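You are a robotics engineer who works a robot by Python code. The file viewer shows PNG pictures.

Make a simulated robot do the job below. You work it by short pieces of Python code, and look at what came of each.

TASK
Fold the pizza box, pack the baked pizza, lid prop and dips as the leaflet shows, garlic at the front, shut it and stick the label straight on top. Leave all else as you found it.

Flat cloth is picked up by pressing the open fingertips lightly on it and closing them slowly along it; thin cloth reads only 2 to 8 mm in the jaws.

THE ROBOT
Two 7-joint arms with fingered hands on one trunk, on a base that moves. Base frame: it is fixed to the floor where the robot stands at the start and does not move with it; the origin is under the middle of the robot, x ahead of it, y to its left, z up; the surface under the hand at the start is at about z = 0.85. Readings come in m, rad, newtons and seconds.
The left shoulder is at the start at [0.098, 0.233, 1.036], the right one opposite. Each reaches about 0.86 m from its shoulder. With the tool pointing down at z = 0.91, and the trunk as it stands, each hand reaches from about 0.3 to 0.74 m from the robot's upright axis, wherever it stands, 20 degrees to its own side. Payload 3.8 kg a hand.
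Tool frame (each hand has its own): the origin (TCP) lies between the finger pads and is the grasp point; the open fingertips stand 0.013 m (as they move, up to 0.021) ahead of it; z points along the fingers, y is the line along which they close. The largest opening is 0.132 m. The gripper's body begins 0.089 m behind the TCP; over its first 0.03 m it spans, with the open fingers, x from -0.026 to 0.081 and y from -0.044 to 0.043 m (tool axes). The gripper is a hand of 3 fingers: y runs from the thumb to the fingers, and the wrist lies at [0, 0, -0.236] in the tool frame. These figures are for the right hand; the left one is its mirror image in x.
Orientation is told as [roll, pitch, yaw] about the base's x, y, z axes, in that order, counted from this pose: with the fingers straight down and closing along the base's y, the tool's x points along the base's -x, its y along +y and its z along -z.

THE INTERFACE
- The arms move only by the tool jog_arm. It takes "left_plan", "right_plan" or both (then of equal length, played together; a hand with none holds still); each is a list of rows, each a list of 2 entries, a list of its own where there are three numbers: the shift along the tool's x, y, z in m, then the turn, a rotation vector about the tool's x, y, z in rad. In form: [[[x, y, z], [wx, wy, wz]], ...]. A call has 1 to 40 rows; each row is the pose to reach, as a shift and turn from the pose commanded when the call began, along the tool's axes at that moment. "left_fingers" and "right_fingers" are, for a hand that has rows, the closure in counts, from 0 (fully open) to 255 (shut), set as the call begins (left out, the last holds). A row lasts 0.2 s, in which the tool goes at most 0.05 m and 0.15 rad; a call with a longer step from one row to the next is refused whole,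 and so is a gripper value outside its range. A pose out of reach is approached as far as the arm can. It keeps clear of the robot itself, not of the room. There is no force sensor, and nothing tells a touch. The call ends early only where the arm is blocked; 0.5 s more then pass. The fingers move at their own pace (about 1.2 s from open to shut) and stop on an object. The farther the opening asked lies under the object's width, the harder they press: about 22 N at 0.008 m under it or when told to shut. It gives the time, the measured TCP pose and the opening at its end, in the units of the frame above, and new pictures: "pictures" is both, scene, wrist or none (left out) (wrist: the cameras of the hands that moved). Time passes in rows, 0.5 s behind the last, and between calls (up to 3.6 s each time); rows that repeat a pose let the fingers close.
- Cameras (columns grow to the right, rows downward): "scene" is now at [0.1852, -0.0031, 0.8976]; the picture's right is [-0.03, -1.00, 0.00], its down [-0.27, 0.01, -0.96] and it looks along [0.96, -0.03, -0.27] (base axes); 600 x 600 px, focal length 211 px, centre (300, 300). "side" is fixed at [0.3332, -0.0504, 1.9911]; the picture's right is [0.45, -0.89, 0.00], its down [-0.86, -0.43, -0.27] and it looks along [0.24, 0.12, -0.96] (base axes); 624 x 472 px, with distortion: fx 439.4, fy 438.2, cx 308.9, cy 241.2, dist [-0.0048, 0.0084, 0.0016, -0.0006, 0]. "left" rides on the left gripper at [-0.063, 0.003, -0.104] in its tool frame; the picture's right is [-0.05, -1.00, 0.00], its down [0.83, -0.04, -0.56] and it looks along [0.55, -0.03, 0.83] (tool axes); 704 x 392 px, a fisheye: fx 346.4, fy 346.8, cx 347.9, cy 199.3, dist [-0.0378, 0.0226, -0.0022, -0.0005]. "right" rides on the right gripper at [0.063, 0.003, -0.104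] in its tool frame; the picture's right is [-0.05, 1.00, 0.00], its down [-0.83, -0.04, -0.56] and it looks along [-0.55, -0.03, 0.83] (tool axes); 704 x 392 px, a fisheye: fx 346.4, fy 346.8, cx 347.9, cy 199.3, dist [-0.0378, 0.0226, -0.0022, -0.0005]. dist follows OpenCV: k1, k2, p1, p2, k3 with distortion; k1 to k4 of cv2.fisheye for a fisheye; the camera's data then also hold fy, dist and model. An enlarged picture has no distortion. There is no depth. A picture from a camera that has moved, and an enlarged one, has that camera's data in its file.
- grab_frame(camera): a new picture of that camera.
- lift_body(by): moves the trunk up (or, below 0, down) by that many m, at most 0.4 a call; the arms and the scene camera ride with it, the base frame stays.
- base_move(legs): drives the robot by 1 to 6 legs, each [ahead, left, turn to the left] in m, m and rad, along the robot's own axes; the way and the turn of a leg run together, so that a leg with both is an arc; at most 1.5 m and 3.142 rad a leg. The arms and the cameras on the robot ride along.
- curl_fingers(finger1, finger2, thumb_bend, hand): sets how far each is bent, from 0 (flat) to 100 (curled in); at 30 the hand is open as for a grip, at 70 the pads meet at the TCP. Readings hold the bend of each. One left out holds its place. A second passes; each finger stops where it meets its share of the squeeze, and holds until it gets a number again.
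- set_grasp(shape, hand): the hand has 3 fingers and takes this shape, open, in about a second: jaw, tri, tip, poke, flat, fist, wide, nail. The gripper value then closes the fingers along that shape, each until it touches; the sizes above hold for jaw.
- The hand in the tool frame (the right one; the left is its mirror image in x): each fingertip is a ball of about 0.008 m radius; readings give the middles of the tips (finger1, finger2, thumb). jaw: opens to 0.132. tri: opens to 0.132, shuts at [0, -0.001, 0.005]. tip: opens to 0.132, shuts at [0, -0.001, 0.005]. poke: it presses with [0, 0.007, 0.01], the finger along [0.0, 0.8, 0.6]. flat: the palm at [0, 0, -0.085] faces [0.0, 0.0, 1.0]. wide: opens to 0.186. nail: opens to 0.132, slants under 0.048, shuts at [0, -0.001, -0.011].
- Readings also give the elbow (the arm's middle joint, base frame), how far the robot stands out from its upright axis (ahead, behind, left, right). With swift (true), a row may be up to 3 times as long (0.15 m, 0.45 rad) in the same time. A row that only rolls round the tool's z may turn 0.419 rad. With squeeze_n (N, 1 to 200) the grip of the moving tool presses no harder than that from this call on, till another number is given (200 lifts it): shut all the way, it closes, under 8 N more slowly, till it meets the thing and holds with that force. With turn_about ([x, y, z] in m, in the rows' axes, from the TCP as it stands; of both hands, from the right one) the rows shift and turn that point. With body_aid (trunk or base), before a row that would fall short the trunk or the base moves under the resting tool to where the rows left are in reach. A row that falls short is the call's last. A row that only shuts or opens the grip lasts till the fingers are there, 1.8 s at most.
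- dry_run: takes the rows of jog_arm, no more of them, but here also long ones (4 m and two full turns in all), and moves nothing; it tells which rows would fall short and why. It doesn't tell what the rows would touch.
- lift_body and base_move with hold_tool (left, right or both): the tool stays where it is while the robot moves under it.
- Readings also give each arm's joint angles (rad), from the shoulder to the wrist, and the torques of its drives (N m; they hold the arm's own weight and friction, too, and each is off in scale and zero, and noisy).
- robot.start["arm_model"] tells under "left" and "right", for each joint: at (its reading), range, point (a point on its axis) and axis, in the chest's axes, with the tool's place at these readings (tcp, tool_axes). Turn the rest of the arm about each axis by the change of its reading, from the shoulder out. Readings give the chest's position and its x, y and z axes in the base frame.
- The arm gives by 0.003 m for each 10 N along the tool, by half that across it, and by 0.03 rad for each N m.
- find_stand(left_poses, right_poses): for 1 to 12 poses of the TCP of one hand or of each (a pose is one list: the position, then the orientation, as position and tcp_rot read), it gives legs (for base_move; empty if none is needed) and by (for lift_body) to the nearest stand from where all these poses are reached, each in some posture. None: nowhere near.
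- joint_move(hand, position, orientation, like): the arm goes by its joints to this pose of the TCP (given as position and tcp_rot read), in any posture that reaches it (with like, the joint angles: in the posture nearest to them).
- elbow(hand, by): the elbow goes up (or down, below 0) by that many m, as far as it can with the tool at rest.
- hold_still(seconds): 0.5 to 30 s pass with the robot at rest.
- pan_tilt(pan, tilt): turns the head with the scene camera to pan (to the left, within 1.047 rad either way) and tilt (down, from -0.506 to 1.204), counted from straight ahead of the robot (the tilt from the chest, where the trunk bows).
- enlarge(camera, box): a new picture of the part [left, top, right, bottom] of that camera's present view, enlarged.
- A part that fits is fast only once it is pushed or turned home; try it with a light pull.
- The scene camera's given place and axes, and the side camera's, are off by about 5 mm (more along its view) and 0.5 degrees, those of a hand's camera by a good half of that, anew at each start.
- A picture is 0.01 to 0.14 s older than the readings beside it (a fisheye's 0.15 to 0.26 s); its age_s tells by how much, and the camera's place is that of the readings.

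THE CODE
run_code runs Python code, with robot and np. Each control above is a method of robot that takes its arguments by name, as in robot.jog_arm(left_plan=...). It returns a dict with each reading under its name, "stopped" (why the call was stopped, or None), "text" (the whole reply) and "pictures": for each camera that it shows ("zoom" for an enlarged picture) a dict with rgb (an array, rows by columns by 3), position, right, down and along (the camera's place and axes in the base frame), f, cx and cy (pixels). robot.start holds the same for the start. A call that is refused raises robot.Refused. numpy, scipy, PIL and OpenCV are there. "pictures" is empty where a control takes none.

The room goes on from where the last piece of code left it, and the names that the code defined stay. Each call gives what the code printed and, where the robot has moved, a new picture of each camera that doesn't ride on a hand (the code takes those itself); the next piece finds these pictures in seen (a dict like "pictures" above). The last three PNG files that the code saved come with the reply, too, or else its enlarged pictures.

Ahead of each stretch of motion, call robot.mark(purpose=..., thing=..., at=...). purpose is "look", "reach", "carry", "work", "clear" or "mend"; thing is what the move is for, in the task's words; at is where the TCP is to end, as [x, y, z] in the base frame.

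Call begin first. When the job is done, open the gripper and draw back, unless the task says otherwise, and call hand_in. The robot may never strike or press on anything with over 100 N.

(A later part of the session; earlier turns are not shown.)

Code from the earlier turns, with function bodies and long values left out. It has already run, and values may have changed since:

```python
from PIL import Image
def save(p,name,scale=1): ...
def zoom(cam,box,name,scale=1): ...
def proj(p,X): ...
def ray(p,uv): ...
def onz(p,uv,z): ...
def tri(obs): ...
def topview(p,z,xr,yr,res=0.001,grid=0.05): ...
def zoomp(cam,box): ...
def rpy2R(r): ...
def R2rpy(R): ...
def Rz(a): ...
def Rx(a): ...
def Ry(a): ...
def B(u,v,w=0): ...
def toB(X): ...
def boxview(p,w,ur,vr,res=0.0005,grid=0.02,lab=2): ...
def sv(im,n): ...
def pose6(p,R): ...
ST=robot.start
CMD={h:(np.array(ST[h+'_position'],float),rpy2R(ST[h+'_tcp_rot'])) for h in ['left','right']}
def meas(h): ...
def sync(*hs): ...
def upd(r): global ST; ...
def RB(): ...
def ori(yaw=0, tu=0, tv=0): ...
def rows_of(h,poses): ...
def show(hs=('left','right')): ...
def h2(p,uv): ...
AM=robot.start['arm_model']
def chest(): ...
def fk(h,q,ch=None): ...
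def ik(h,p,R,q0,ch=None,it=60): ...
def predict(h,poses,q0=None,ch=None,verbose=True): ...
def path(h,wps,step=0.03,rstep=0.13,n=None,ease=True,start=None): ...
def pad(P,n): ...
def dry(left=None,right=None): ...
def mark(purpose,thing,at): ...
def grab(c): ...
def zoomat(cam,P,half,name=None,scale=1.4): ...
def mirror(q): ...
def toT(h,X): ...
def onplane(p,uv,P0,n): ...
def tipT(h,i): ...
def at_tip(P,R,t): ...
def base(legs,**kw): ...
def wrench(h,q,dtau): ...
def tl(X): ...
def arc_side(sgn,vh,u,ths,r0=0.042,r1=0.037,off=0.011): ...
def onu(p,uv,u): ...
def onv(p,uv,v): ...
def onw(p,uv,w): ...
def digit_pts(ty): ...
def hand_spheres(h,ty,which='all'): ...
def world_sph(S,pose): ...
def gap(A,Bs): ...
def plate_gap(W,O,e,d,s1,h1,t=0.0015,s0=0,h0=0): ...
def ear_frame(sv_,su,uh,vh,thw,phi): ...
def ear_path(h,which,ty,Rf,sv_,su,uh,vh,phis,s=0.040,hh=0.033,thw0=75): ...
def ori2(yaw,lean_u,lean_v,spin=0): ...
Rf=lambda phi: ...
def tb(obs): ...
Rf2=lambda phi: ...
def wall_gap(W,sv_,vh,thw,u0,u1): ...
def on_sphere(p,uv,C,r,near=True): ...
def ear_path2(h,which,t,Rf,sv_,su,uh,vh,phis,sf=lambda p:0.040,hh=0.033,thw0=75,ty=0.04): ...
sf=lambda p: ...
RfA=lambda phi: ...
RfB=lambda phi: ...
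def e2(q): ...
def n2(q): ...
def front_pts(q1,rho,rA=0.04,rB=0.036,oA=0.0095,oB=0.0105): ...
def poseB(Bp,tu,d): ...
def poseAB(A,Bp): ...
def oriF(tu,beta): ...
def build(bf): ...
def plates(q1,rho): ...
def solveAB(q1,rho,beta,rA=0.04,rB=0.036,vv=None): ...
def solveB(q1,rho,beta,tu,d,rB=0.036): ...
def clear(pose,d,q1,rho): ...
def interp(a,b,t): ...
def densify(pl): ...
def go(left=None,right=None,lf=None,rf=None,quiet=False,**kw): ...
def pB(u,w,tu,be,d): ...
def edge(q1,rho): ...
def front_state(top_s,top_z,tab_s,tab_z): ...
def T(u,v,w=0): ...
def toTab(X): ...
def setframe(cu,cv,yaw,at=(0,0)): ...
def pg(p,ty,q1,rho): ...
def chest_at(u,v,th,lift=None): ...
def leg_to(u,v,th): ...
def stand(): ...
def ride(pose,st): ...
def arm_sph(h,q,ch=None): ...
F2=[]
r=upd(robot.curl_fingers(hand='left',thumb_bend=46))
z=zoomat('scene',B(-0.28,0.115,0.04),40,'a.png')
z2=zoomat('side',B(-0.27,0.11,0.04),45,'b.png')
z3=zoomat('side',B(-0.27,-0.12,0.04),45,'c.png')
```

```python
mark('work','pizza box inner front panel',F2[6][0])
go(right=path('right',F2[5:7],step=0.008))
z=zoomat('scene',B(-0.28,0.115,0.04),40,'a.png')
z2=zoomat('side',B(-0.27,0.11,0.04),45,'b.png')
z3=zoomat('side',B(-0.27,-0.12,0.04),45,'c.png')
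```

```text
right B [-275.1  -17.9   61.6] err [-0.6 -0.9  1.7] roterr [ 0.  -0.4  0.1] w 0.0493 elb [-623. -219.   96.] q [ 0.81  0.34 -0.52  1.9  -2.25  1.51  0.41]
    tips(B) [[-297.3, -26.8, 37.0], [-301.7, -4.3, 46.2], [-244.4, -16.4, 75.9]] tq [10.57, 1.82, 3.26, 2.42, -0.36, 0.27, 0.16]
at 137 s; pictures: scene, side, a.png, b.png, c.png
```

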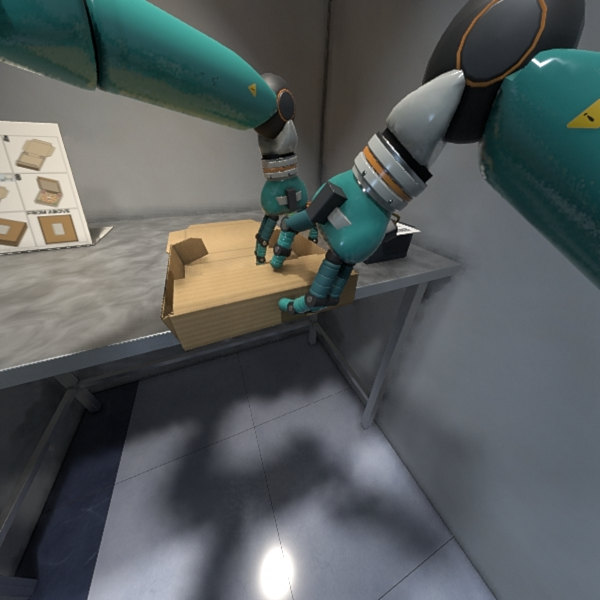

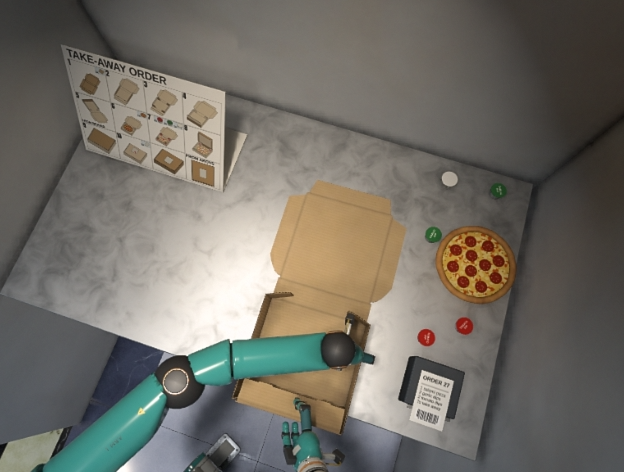

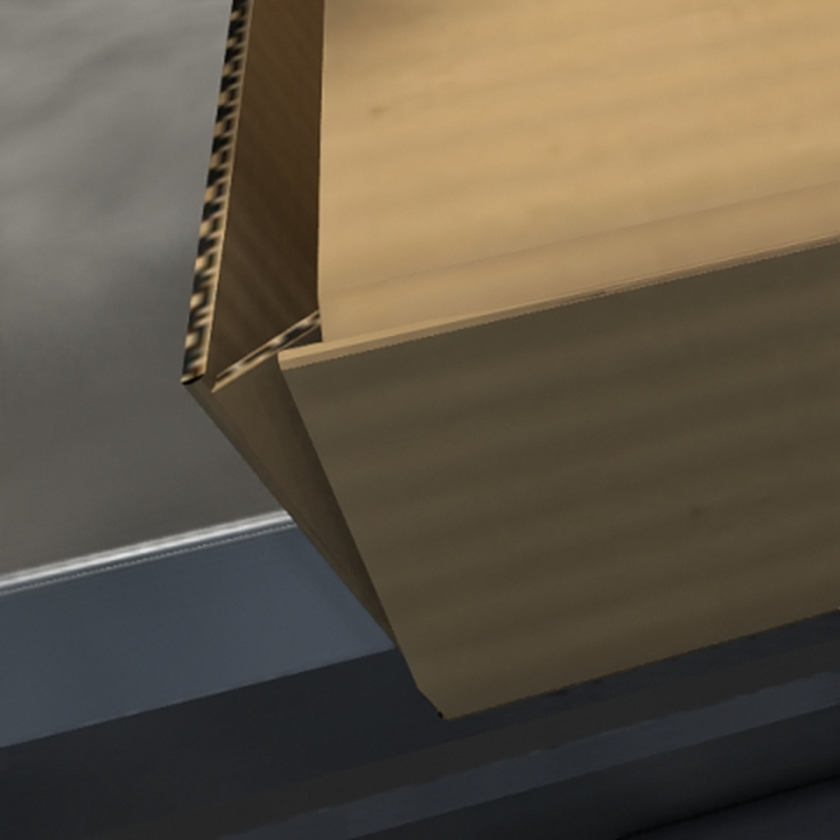

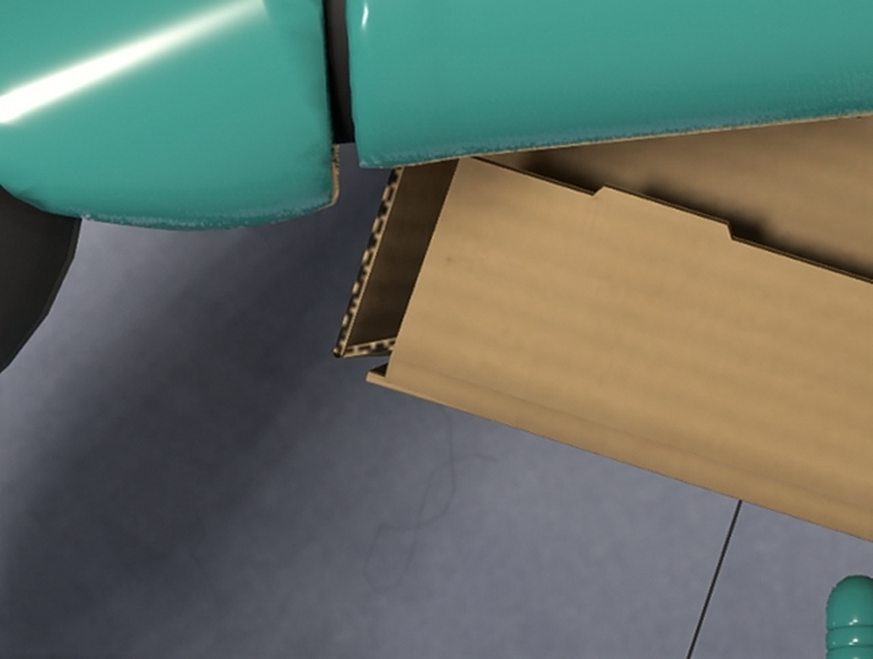

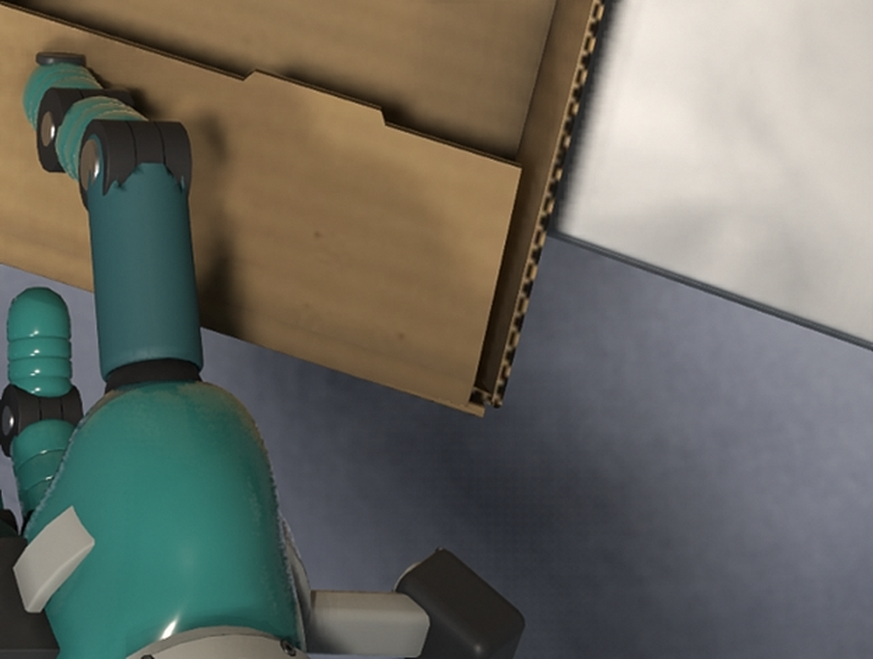

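```python
RL3=ori(0,0,11)
HL3=at_tip(B(-0.125,0.018,0.001),RL3,[0,-0.075,0.004])
print(toB(HL3[0]),toB(HL3[0]+RL3@np.array([0,0.074,0.005])))
p0=CMD['left'][0]
up1=(p0+np.array([0,0,0.058]),ori(0,2,-7))
mid=(B(-0.115,0.0,0.086),ori(0,1,2))
up2=(HL3[0]+np.array([0,0,0.052]),RL3)
PL=[CMD['left']]+path('left',[up1,mid,up2,HL3],step=0.03)
o=predict('left',PL);dry(left=PL)
for p,R in PL: print(np.round(toB(p+R@np.array([0,-0.075,0.004]))*1000),np.round(toB(p+R@np.array([0,0.074,0.005]))*1000))
```

```text
[-0.125       0.0908588   0.01923718] [-0.125       0.16445326  0.02844891]
left maxerr 0.0001 elbow v range 0.189 0.33 end elbow [-0.216  0.322  0.321] q [ 1.5   0.83 -1.43  1.36 -1.6   1.52 -0.21]
dry: every row is in reach
[-100. -172.   27.] [-100.  -26.   -3.]
[-100. -172.   51.] [-100.  -25.   26.]
[-100. -172.   72.] [-100.  -25.   50.]
[-100. -171.   80.] [-100.  -23.   63.]
[-103. -153.   82.] [-103.   -5.   71.]
[-109. -119.   82.] [-109.   30.   78.]
[-114.  -82.   80.] [-114.   67.   83.]
[-118.  -47.   75.] [-118.  102.   85.]
[-122.  -10.   68.] [-122.  138.   85.]
[-125.   14.   59.] [-125.  161.   83.]
[-125.   18.   48.] [-125.  164.   76.]
[-125.   18.   27.] [-125.  164.   55.]
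[-125.   18.    1.] [-125.  164.   28.]
at 137 s; pictures: scene, side
```

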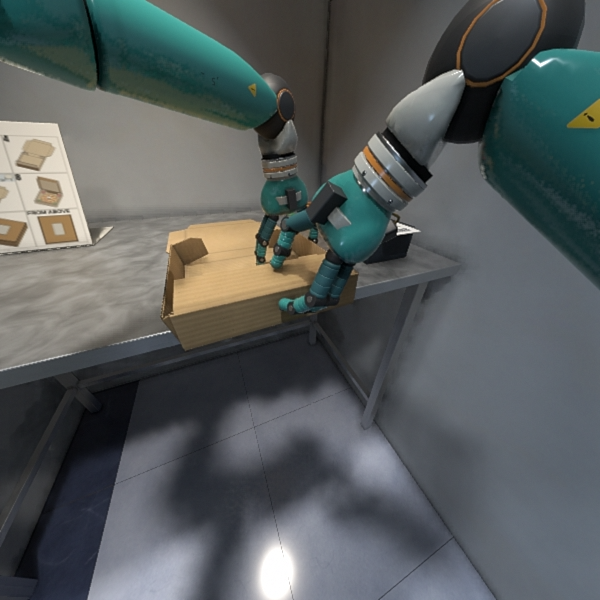

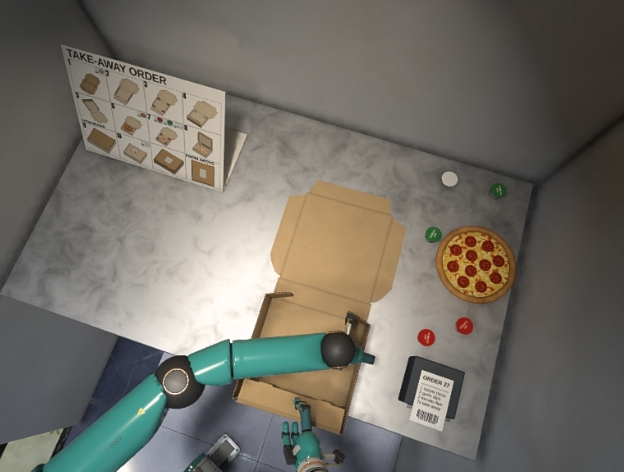

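```python
mark('reach','pizza box left side wall',HL3[0])
go(left=[CMD['left']]+PL,lf=0);show(('right',));print(ST['left_shape'],ST['left_bend'])
z=zoomat('scene',B(-0.28,0.115,0.04),40,'a.png')
z2=zoomat('side',B(-0.18,0.0,0.04),110,'b.png')
Image.fromarray(grab('left')['rgb']).save('c.png')
```

```text
left B [-126.1   90.4   26.4] err [-1.1 -0.5  7.2] roterr [-1.8 -0.2 -0.2] w 0.1317 elb [-214.  330.  323.] q [ 1.5   0.85 -1.42  1.38 -1.6   1.51 -0.21]
    tips(B) [[-114.1, 163.7, 33.2], [-138.2, 164.1, 32.7], [-126.8, 17.4, 10.1]] tq [9.67, 1.5, -0.25, 2.52, -0.64, -0.72, -0.06]
right B [-276.2  -16.7   61. ] err [-1.7  0.3  1.1] roterr [ 0.1 -0.4 -0.1] w 0.0485 elb [-623. -217.   96.] q [ 0.81  0.34 -0.52  1.9  -2.25  1.51  0.41]
    tips(B) [[-298.4, -25.5, 36.4], [-302.7, -3.0, 45.6], [-245.5, -15.3, 75.3]] tq [10.07, 1.24, 3.13, 3.07, 0.24, -0.16, 0.05]
jaw [30.0, 30.0, 30.0]
at 140 s; pictures: scene, side, a.png, b.png, c.png
```

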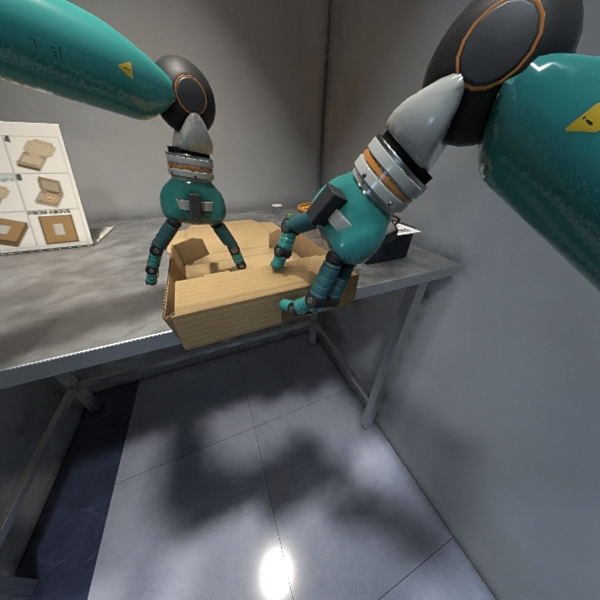

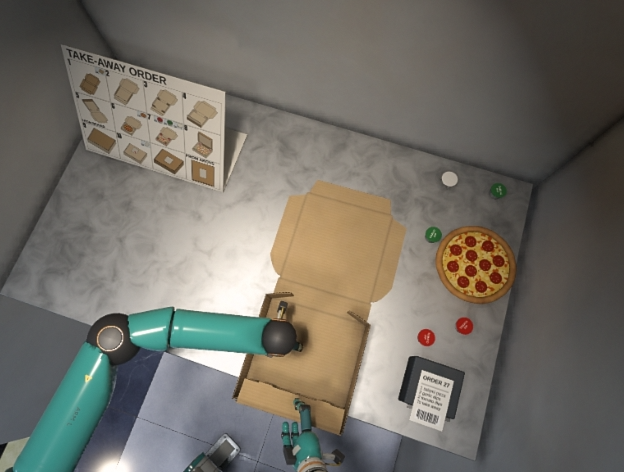

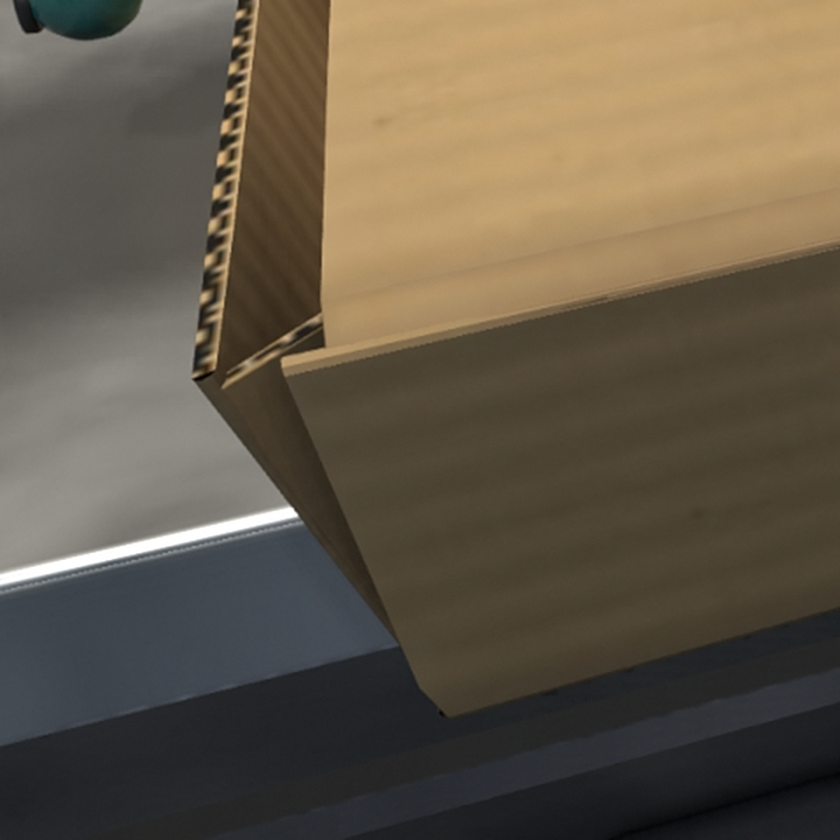

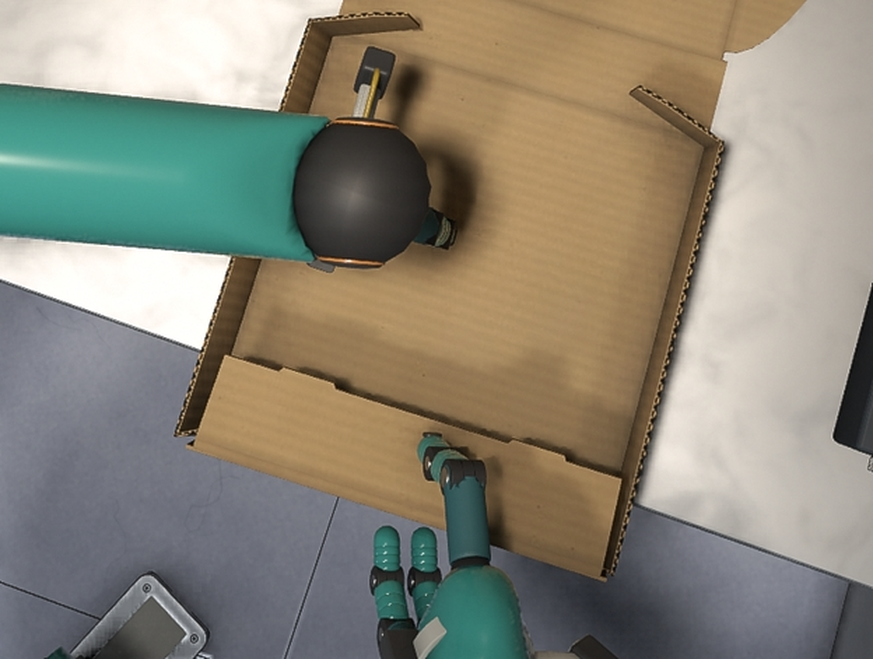

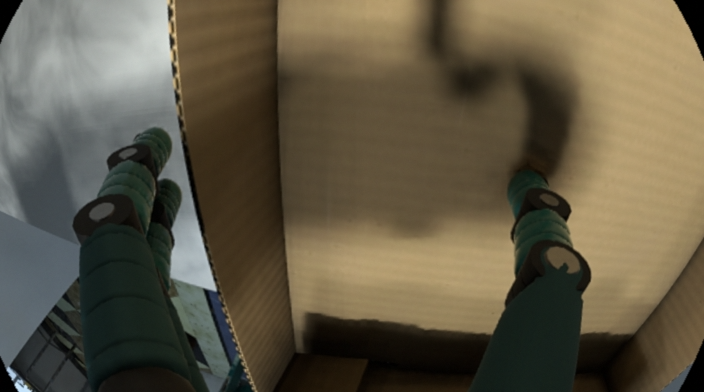

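```python
mark('work','pizza box left side wall',meas('left')[0])
r=upd(robot.curl_fingers(hand='left',finger1=46,finger2=46));print(r['stopped'],ST['left_bend']);show()
z=zoomat('scene',B(-0.28,0.115,0.04),40,'a.png')
z2=zoomat('side',B(-0.27,0.11,0.04),45,'b.png')
z3=zoomat('side',B(-0.27,-0.12,0.04),45,'c.png')
```

```text
None [44.0, 43.0, 32.0]
left B [-125.3   90.3   25.9] err [-0.3 -0.6  6.7] roterr [-2.3 -0.1 -0.4] w 0.1111 elb [-214.  333.  323.] q [ 1.5   0.86 -1.41  1.39 -1.6   1.5  -0.21]
    tips(B) [[-112.7, 141.5, 27.6], [-136.9, 142.7, 27.7], [-124.9, 17.9, 11.0]] tq [11.36, 1.33, 0.2, 2.21, -0.77, -0.62, 0.0]
right B [-275.2  -16.4   61.1] err [-0.7  0.6  1.2] roterr [ 0.2 -0.4 -0.1] w 0.0465 elb [-622. -217.   97.] q [ 0.81  0.34 -0.52  1.9  -2.25  1.51  0.41]
    tips(B) [[-297.4, -25.2, 36.5], [-301.8, -2.7, 45.7], [-244.8, -14.6, 74.7]] tq [10.76, 1.29, 3.09, 3.1, 0.27, 0.21, 0.08]
at 141 s; pictures: scene, side, a.png, b.png, c.png
```

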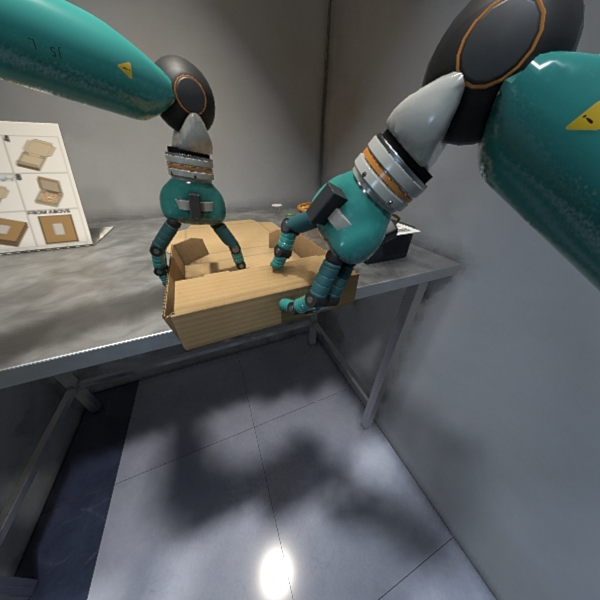

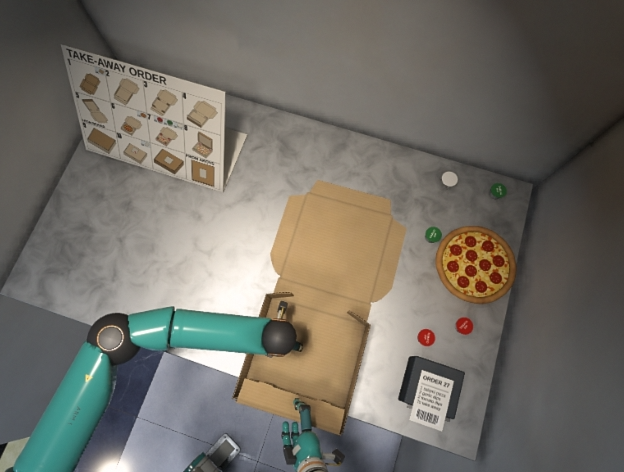

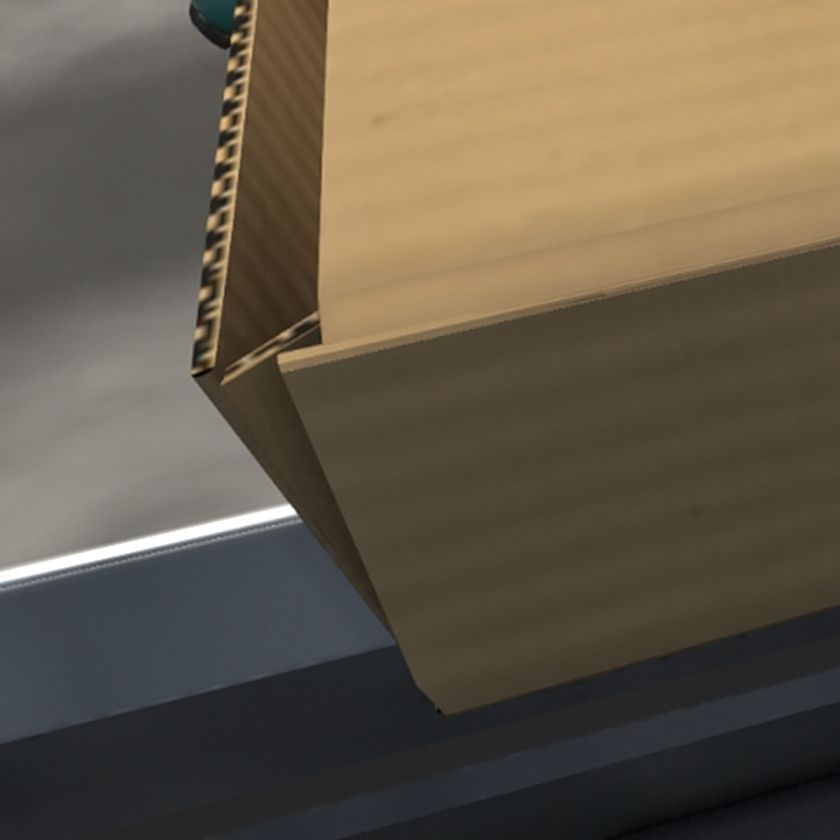

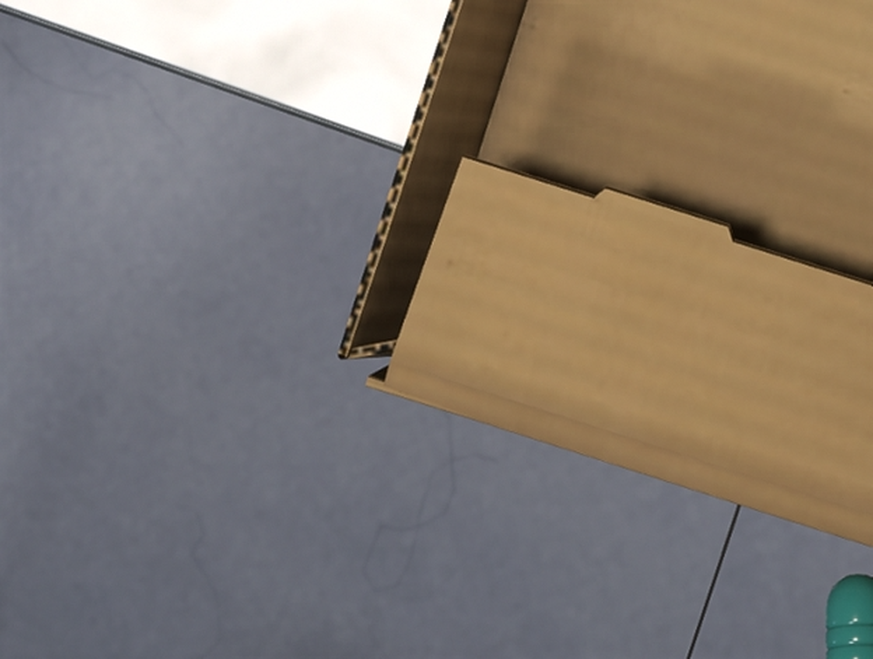

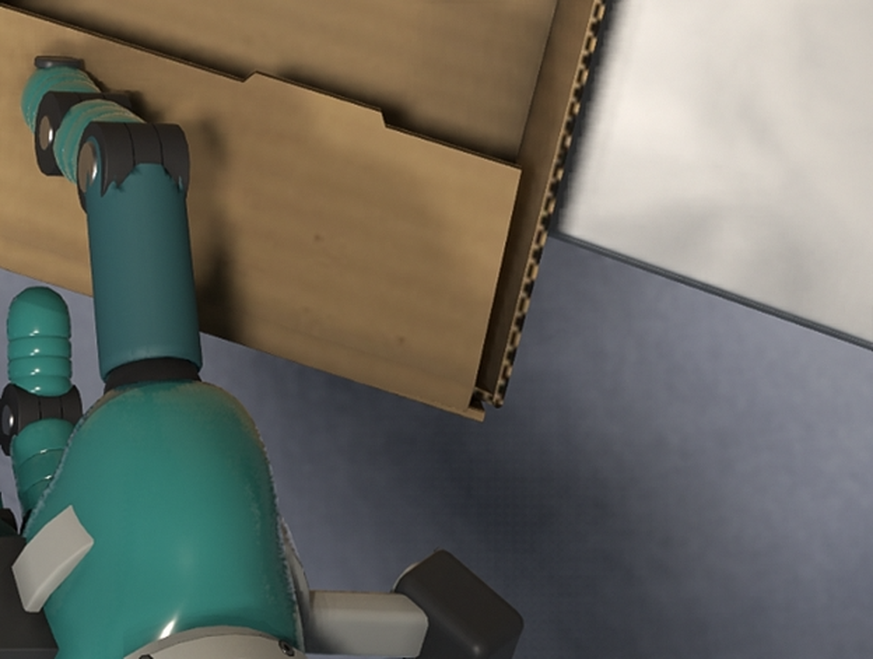

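```python
r=upd(robot.curl_fingers(hand='left',finger1=52,finger2=52));print(r['stopped'],ST['left_bend']);show()
z=zoomat('scene',B(-0.28,0.115,0.04),40,'a.png')
z2=zoomat('side',B(-0.27,0.11,0.04),45,'b.png')
z3=zoomat('side',B(-0.27,-0.12,0.04),45,'c.png')
```

```text
None [55.0, 55.0, 33.0]
left B [-124.6   92.6   24.1] err [0.4 1.7 4.9] roterr [-1.4 -0.3 -0.3] w 0.0978 elb [-214.  329.  323.] q [ 1.5   0.85 -1.42  1.38 -1.6   1.51 -0.21]
    tips(B) [[-112.6, 125.8, 25.1], [-136.7, 126.3, 24.4], [-125.0, 15.4, 9.5]] tq [13.48, 0.91, 1.51, 2.87, -0.26, -1.07, 0.01]
right B [-275.4  -16.4   61.3] err [-0.9  0.7  1.4] roterr [-0.1 -0.2 -0. ] w 0.0459 elb [-622. -217.   97.] q [ 0.81  0.34 -0.52  1.9  -2.25  1.51  0.41]
    tips(B) [[-297.7, -25.3, 36.8], [-302.0, -2.7, 46.0], [-247.4, -14.3, 73.9]] tq [11.61, 0.89, 3.54, 2.96, 0.18, -0.34, 0.01]
at 143 s; pictures: scene, side, a.png, b.png, c.png
```

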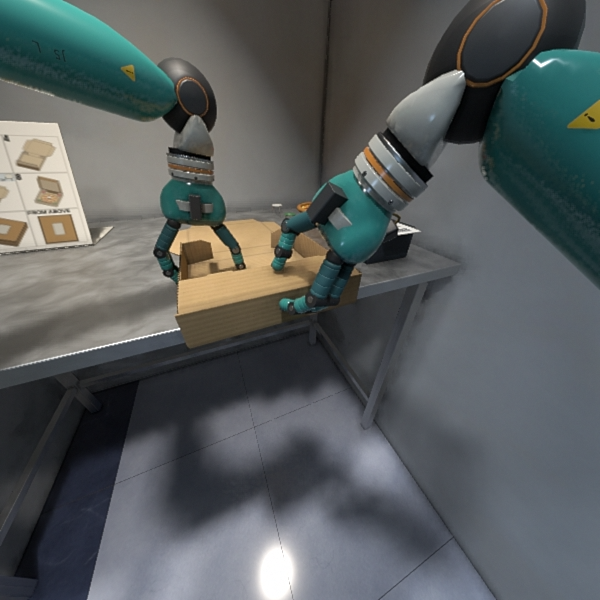

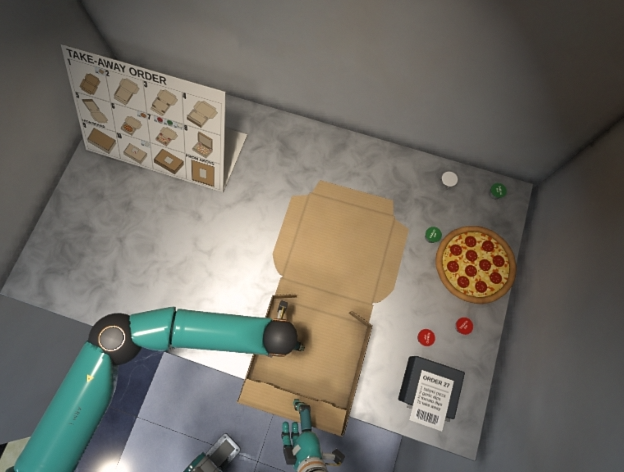

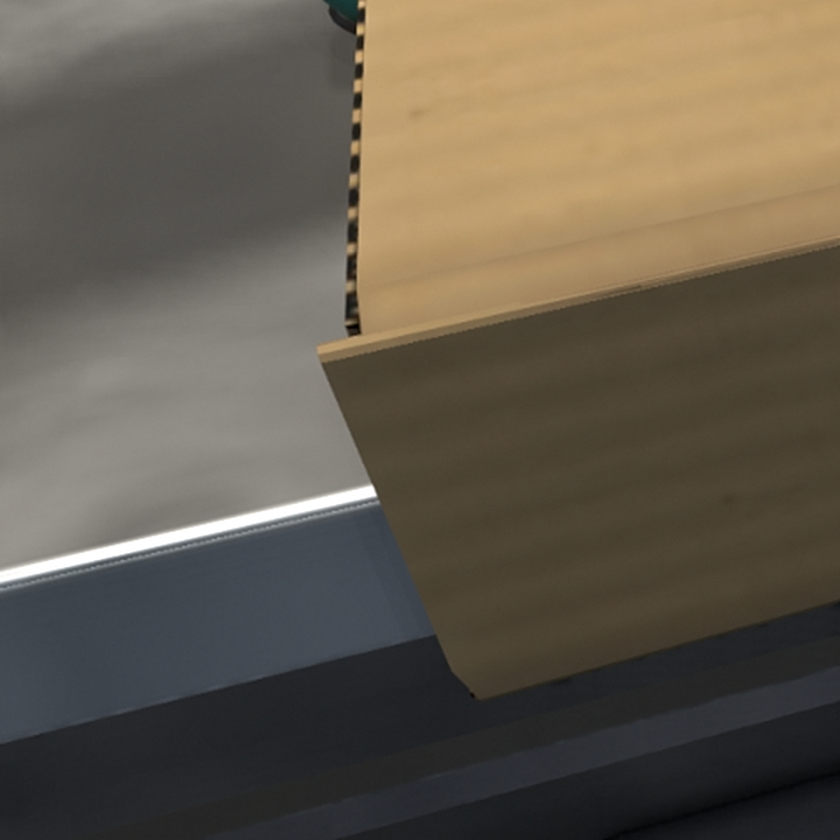

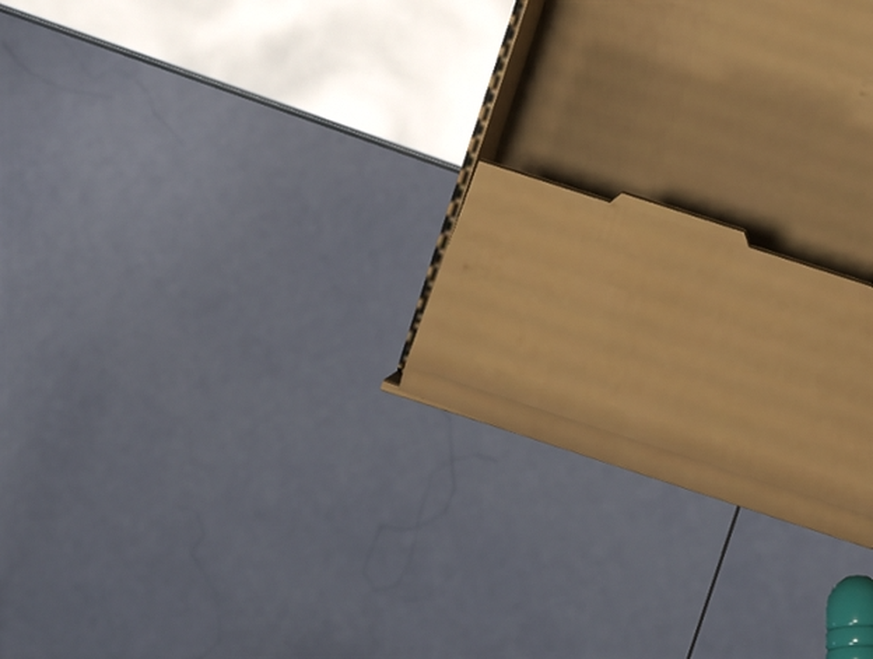

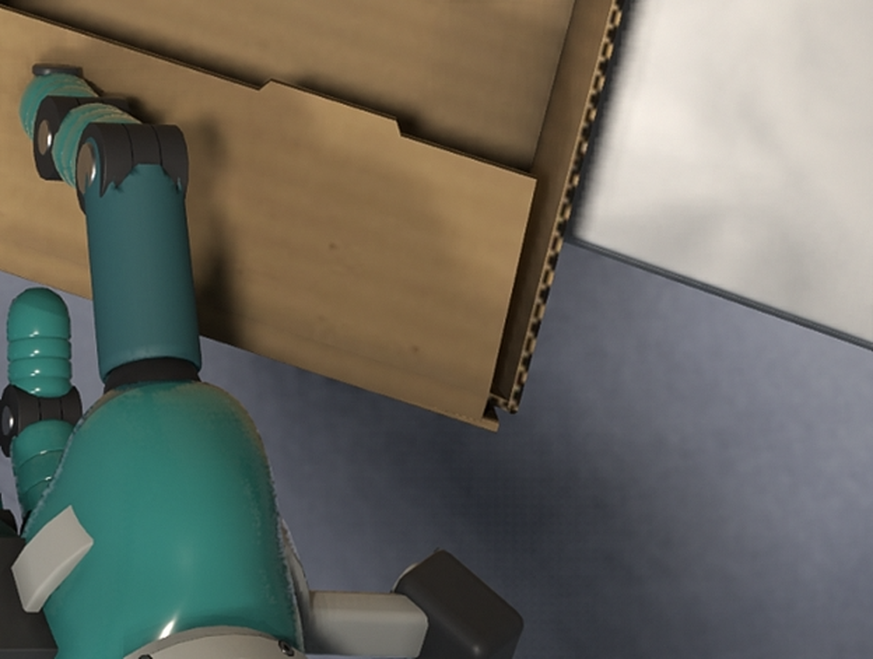

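```python
p=grab('left');save(p,'a.png',1.5)
z=zoom('left',[230,270,450,392],'b.png',1.3)
z=zoom('left',[480,270,700,392],'c.png',1.3)
```

```text
at 143 s; pictures: a.png, b.png, c.png
```

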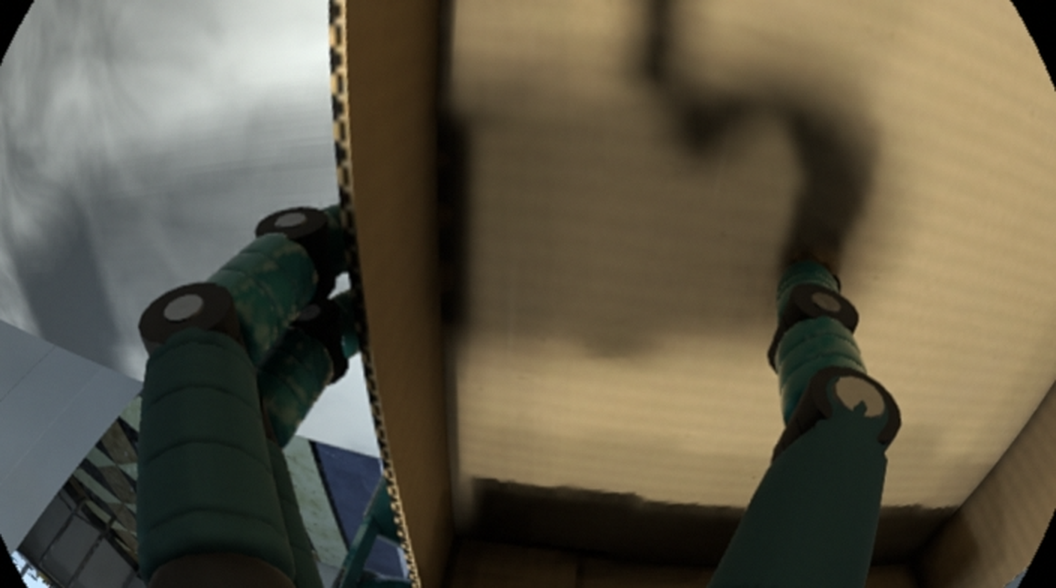

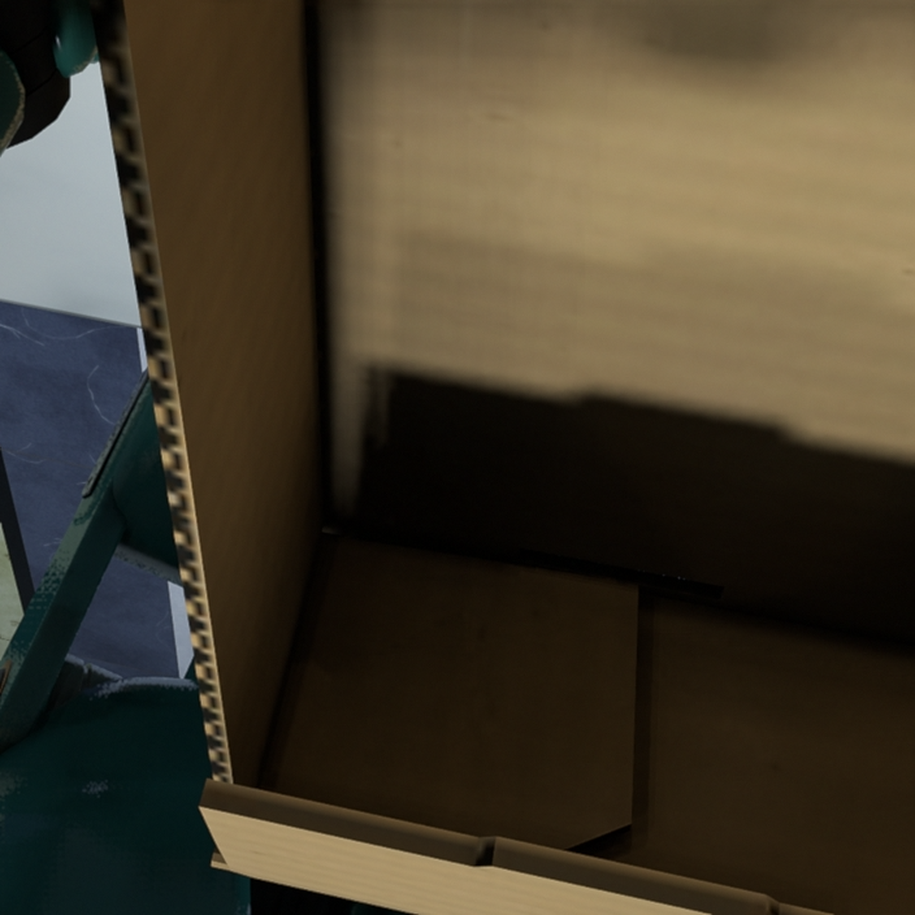

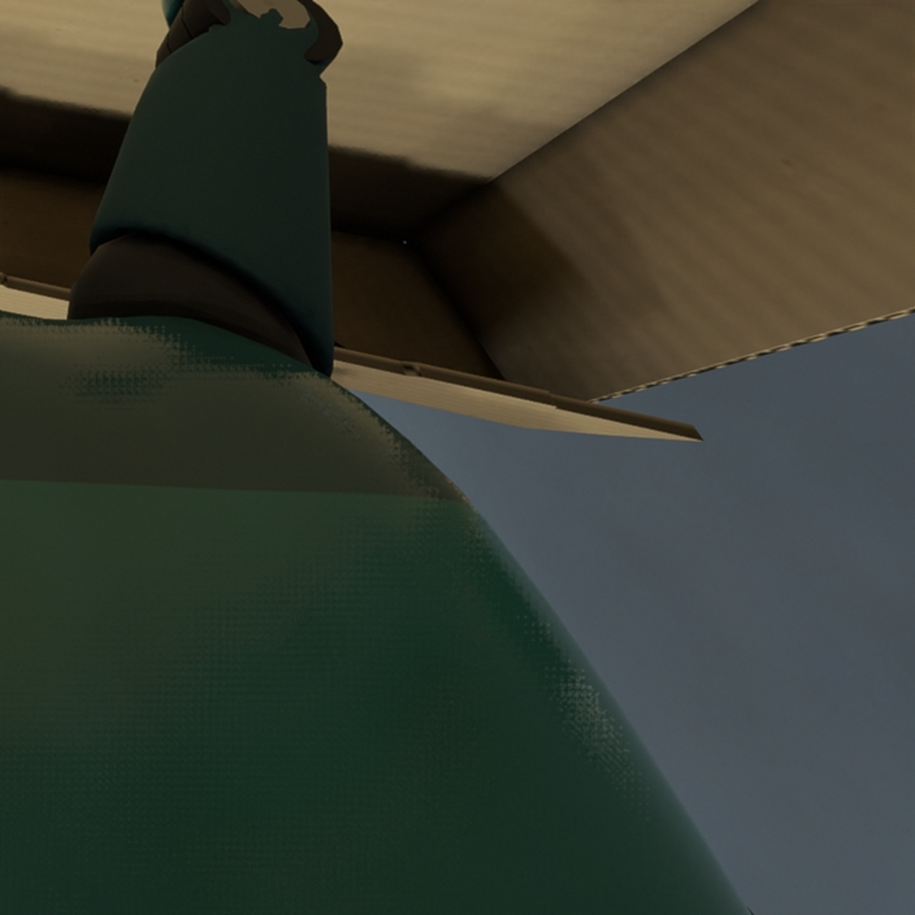

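```python
S3=[]
for (q1,rho,be,rA,rB) in [(89,105,24,0.04,0.036),(89,120,20,0.04,0.035),(89,135,16,0.04,0.034),(89,150,15,0.039,0.031),(89.5,165,15,0.038,0.028),(90,179,15,0.037,0.026)]:
    pose,d,tu,oA,oB=solveAB(q1,rho,be,rA,rB);S3.append((pose,d))
    print(q1,rho,np.round(toB(pose[0])*1000,1),'d',round(d,4),'c',round(255*(1-(d-0.017)/0.132)),'tu',round(tu,1),round(oA,4),round(oB,4))
o=predict('right',[s[0] for s in S3])
for x in o: print(np.round(x[0],2),np.round(x[2],3))
dry(right=[s[0] for s in S3])
Lw=world_sph(hand_spheres('left',0.07),meas('left'))
print([round(gap(world_sph(hand_spheres('right',s[1]/2),s[0]),Lw),3) for s in S3])
print([ (j['range']) for j in AM['right']['joints']] if 'joints' in AM['right'] else AM['right'])
```

```text
89 105 [-272.1  -17.    55.1] d 0.0583 c 175 tu 21.1 0.0115 0.0115
89 120 [-271.4  -16.7   50.3] d 0.0533 c 185 tu 11.6 0.0104 0.0113
89 135 [-271.9  -16.4   45.8] d 0.0479 c 195 tu 1.6 0.0095 0.0111
89 150 [-274.8  -16.3   42.2] d 0.0419 c 207 tu -5.2 0.0099 0.011
89.5 165 [-277.6  -16.3   39.6] d 0.0357 c 219 tu -11.3 0.0102 0.0109
90 179 [-280.3  -16.3   37.7] d 0.03 c 230 tu -16.9 0.0106 0.0107
right maxerr 0.0001 elbow v range -0.212 -0.157 end elbow [-0.498 -0.157  0.205] q [ 1.29  0.11 -0.65  1.03 -1.97  1.98  0.5 ]
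[ 0.91  0.3  -0.53  1.76 -2.17  1.62  0.45] [-0.594 -0.212  0.116]
[ 1.01  0.26 -0.57  1.62 -2.14  1.75  0.52] [-0.564 -0.203  0.138]
[ 1.12  0.21 -0.6   1.44 -2.11  1.86  0.55] [-0.535 -0.188  0.163]
[ 1.18  0.17 -0.62  1.31 -2.07  1.91  0.55] [-0.521 -0.176  0.177]
[ 1.23  0.13 -0.62  1.17 -2.03  1.96  0.52] [-0.509 -0.165  0.189]
[ 1.29  0.11 -0.65  1.03 -1.97  1.98  0.5 ] [-0.498 -0.157  0.205]
dry: every row is in reach
[0.1, 0.095, 0.084, 0.082, 0.069, 0.058]
{'at': [0.79116, 2.47575, 0.43249, 2.1286, -0.50039, 1.57149, 2.44852], 'range': [[-1.15192, 2.96706], [-0.40143, 2.56563], [-2.56563, 2.56563], [0.03491, 2.51327], [-2.86234, 2.86234], [-2.00713, 2.00713], [-3.00197, 3.00197]], 'point': [[0.02, -0.1739, 0.0], [0.0345, -0.2411, 0.0058], [-0.0046, -0.3057, 0.0662], [-0.0843, -0.4419, 0.2303], [-0.0361, -0.3777, 0.2895], [0.0747, -0.222, 0.3561], [0.103, -0.222, 0.309]], 'axis': [[0.0, -0.9553, 0.2955], [-0.703, -0.2102, -0.6794], [-0.4045, -0.6676, 0.625], [-0.8258, 0.5604, 0.0641], [0.5476, 0.7693, 0.3291], [-0.6597, 0.6389, -0.3958], [0.5144, -0.0001, -0.8575]], 'slides': [False, False, False, False, False, False, False], 'tcp': [0.1963, -0.222, 0.1535], 'tool_axes': [[-0.8575, 0.0001, -0.5144], [0.0001, 1.0, -0.0001], [0.5144, -0.0001, -0.8575]]}
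at 143 s; pictures: scene, side
```

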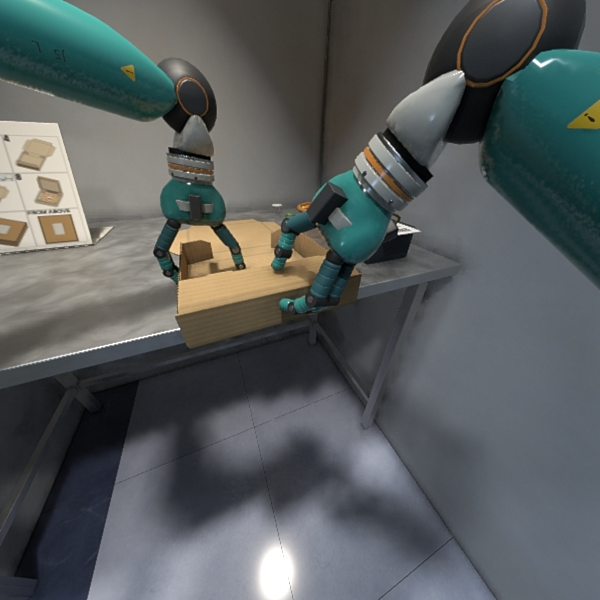

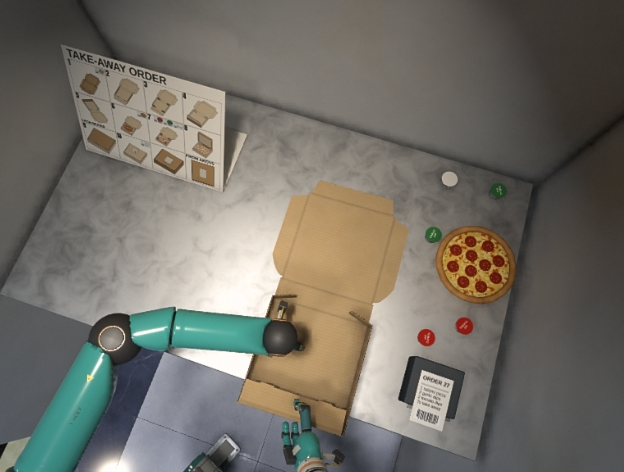

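```python
mark('work','pizza box inner front panel',S3[1][0][0])
go(right=path('right',[S3[0][0],S3[1][0]],step=0.008,rstep=0.09),rf=182);show(('left',))
z=zoomat('scene',B(-0.26,0.0,0.04),105,'a.png')
z2=zoomat('side',B(-0.25,0.0,0.04),75,'b.png')
z=zoom('left',[230,270,450,392],'c.png',1.0)
```

```text
right B [-272.4  -15.9   55.1] err [-1.   0.8  4.8] roterr [ 0.1 -0.7 -0.1] w 0.0321 elb [-564. -208.  139.] q [ 1.02  0.27 -0.57  1.64 -2.13  1.74  0.54]
    tips(B) [[-294.2, -25.8, 41.4], [-295.1, -2.7, 49.4], [-249.6, -14.9, 57.0]] tq [11.08, 1.88, 2.69, 1.55, -0.35, 0.32, 0.15]
left B [-124.6   92.5   24. ] err [0.4 1.6 4.8] roterr [-1.4 -0.3 -0.2] w 0.0981 elb [-214.  329.  323.] q [ 1.5   0.85 -1.42  1.38 -1.6   1.51 -0.21]
    tips(B) [[-112.7, 125.7, 25.0], [-136.8, 126.2, 24.3], [-124.9, 15.3, 9.4]] tq [12.81, 1.46, 1.4, 3.33, -0.16, -1.03, -0.07]
at 144 s; pictures: scene, side, a.png, b.png, c.png
```

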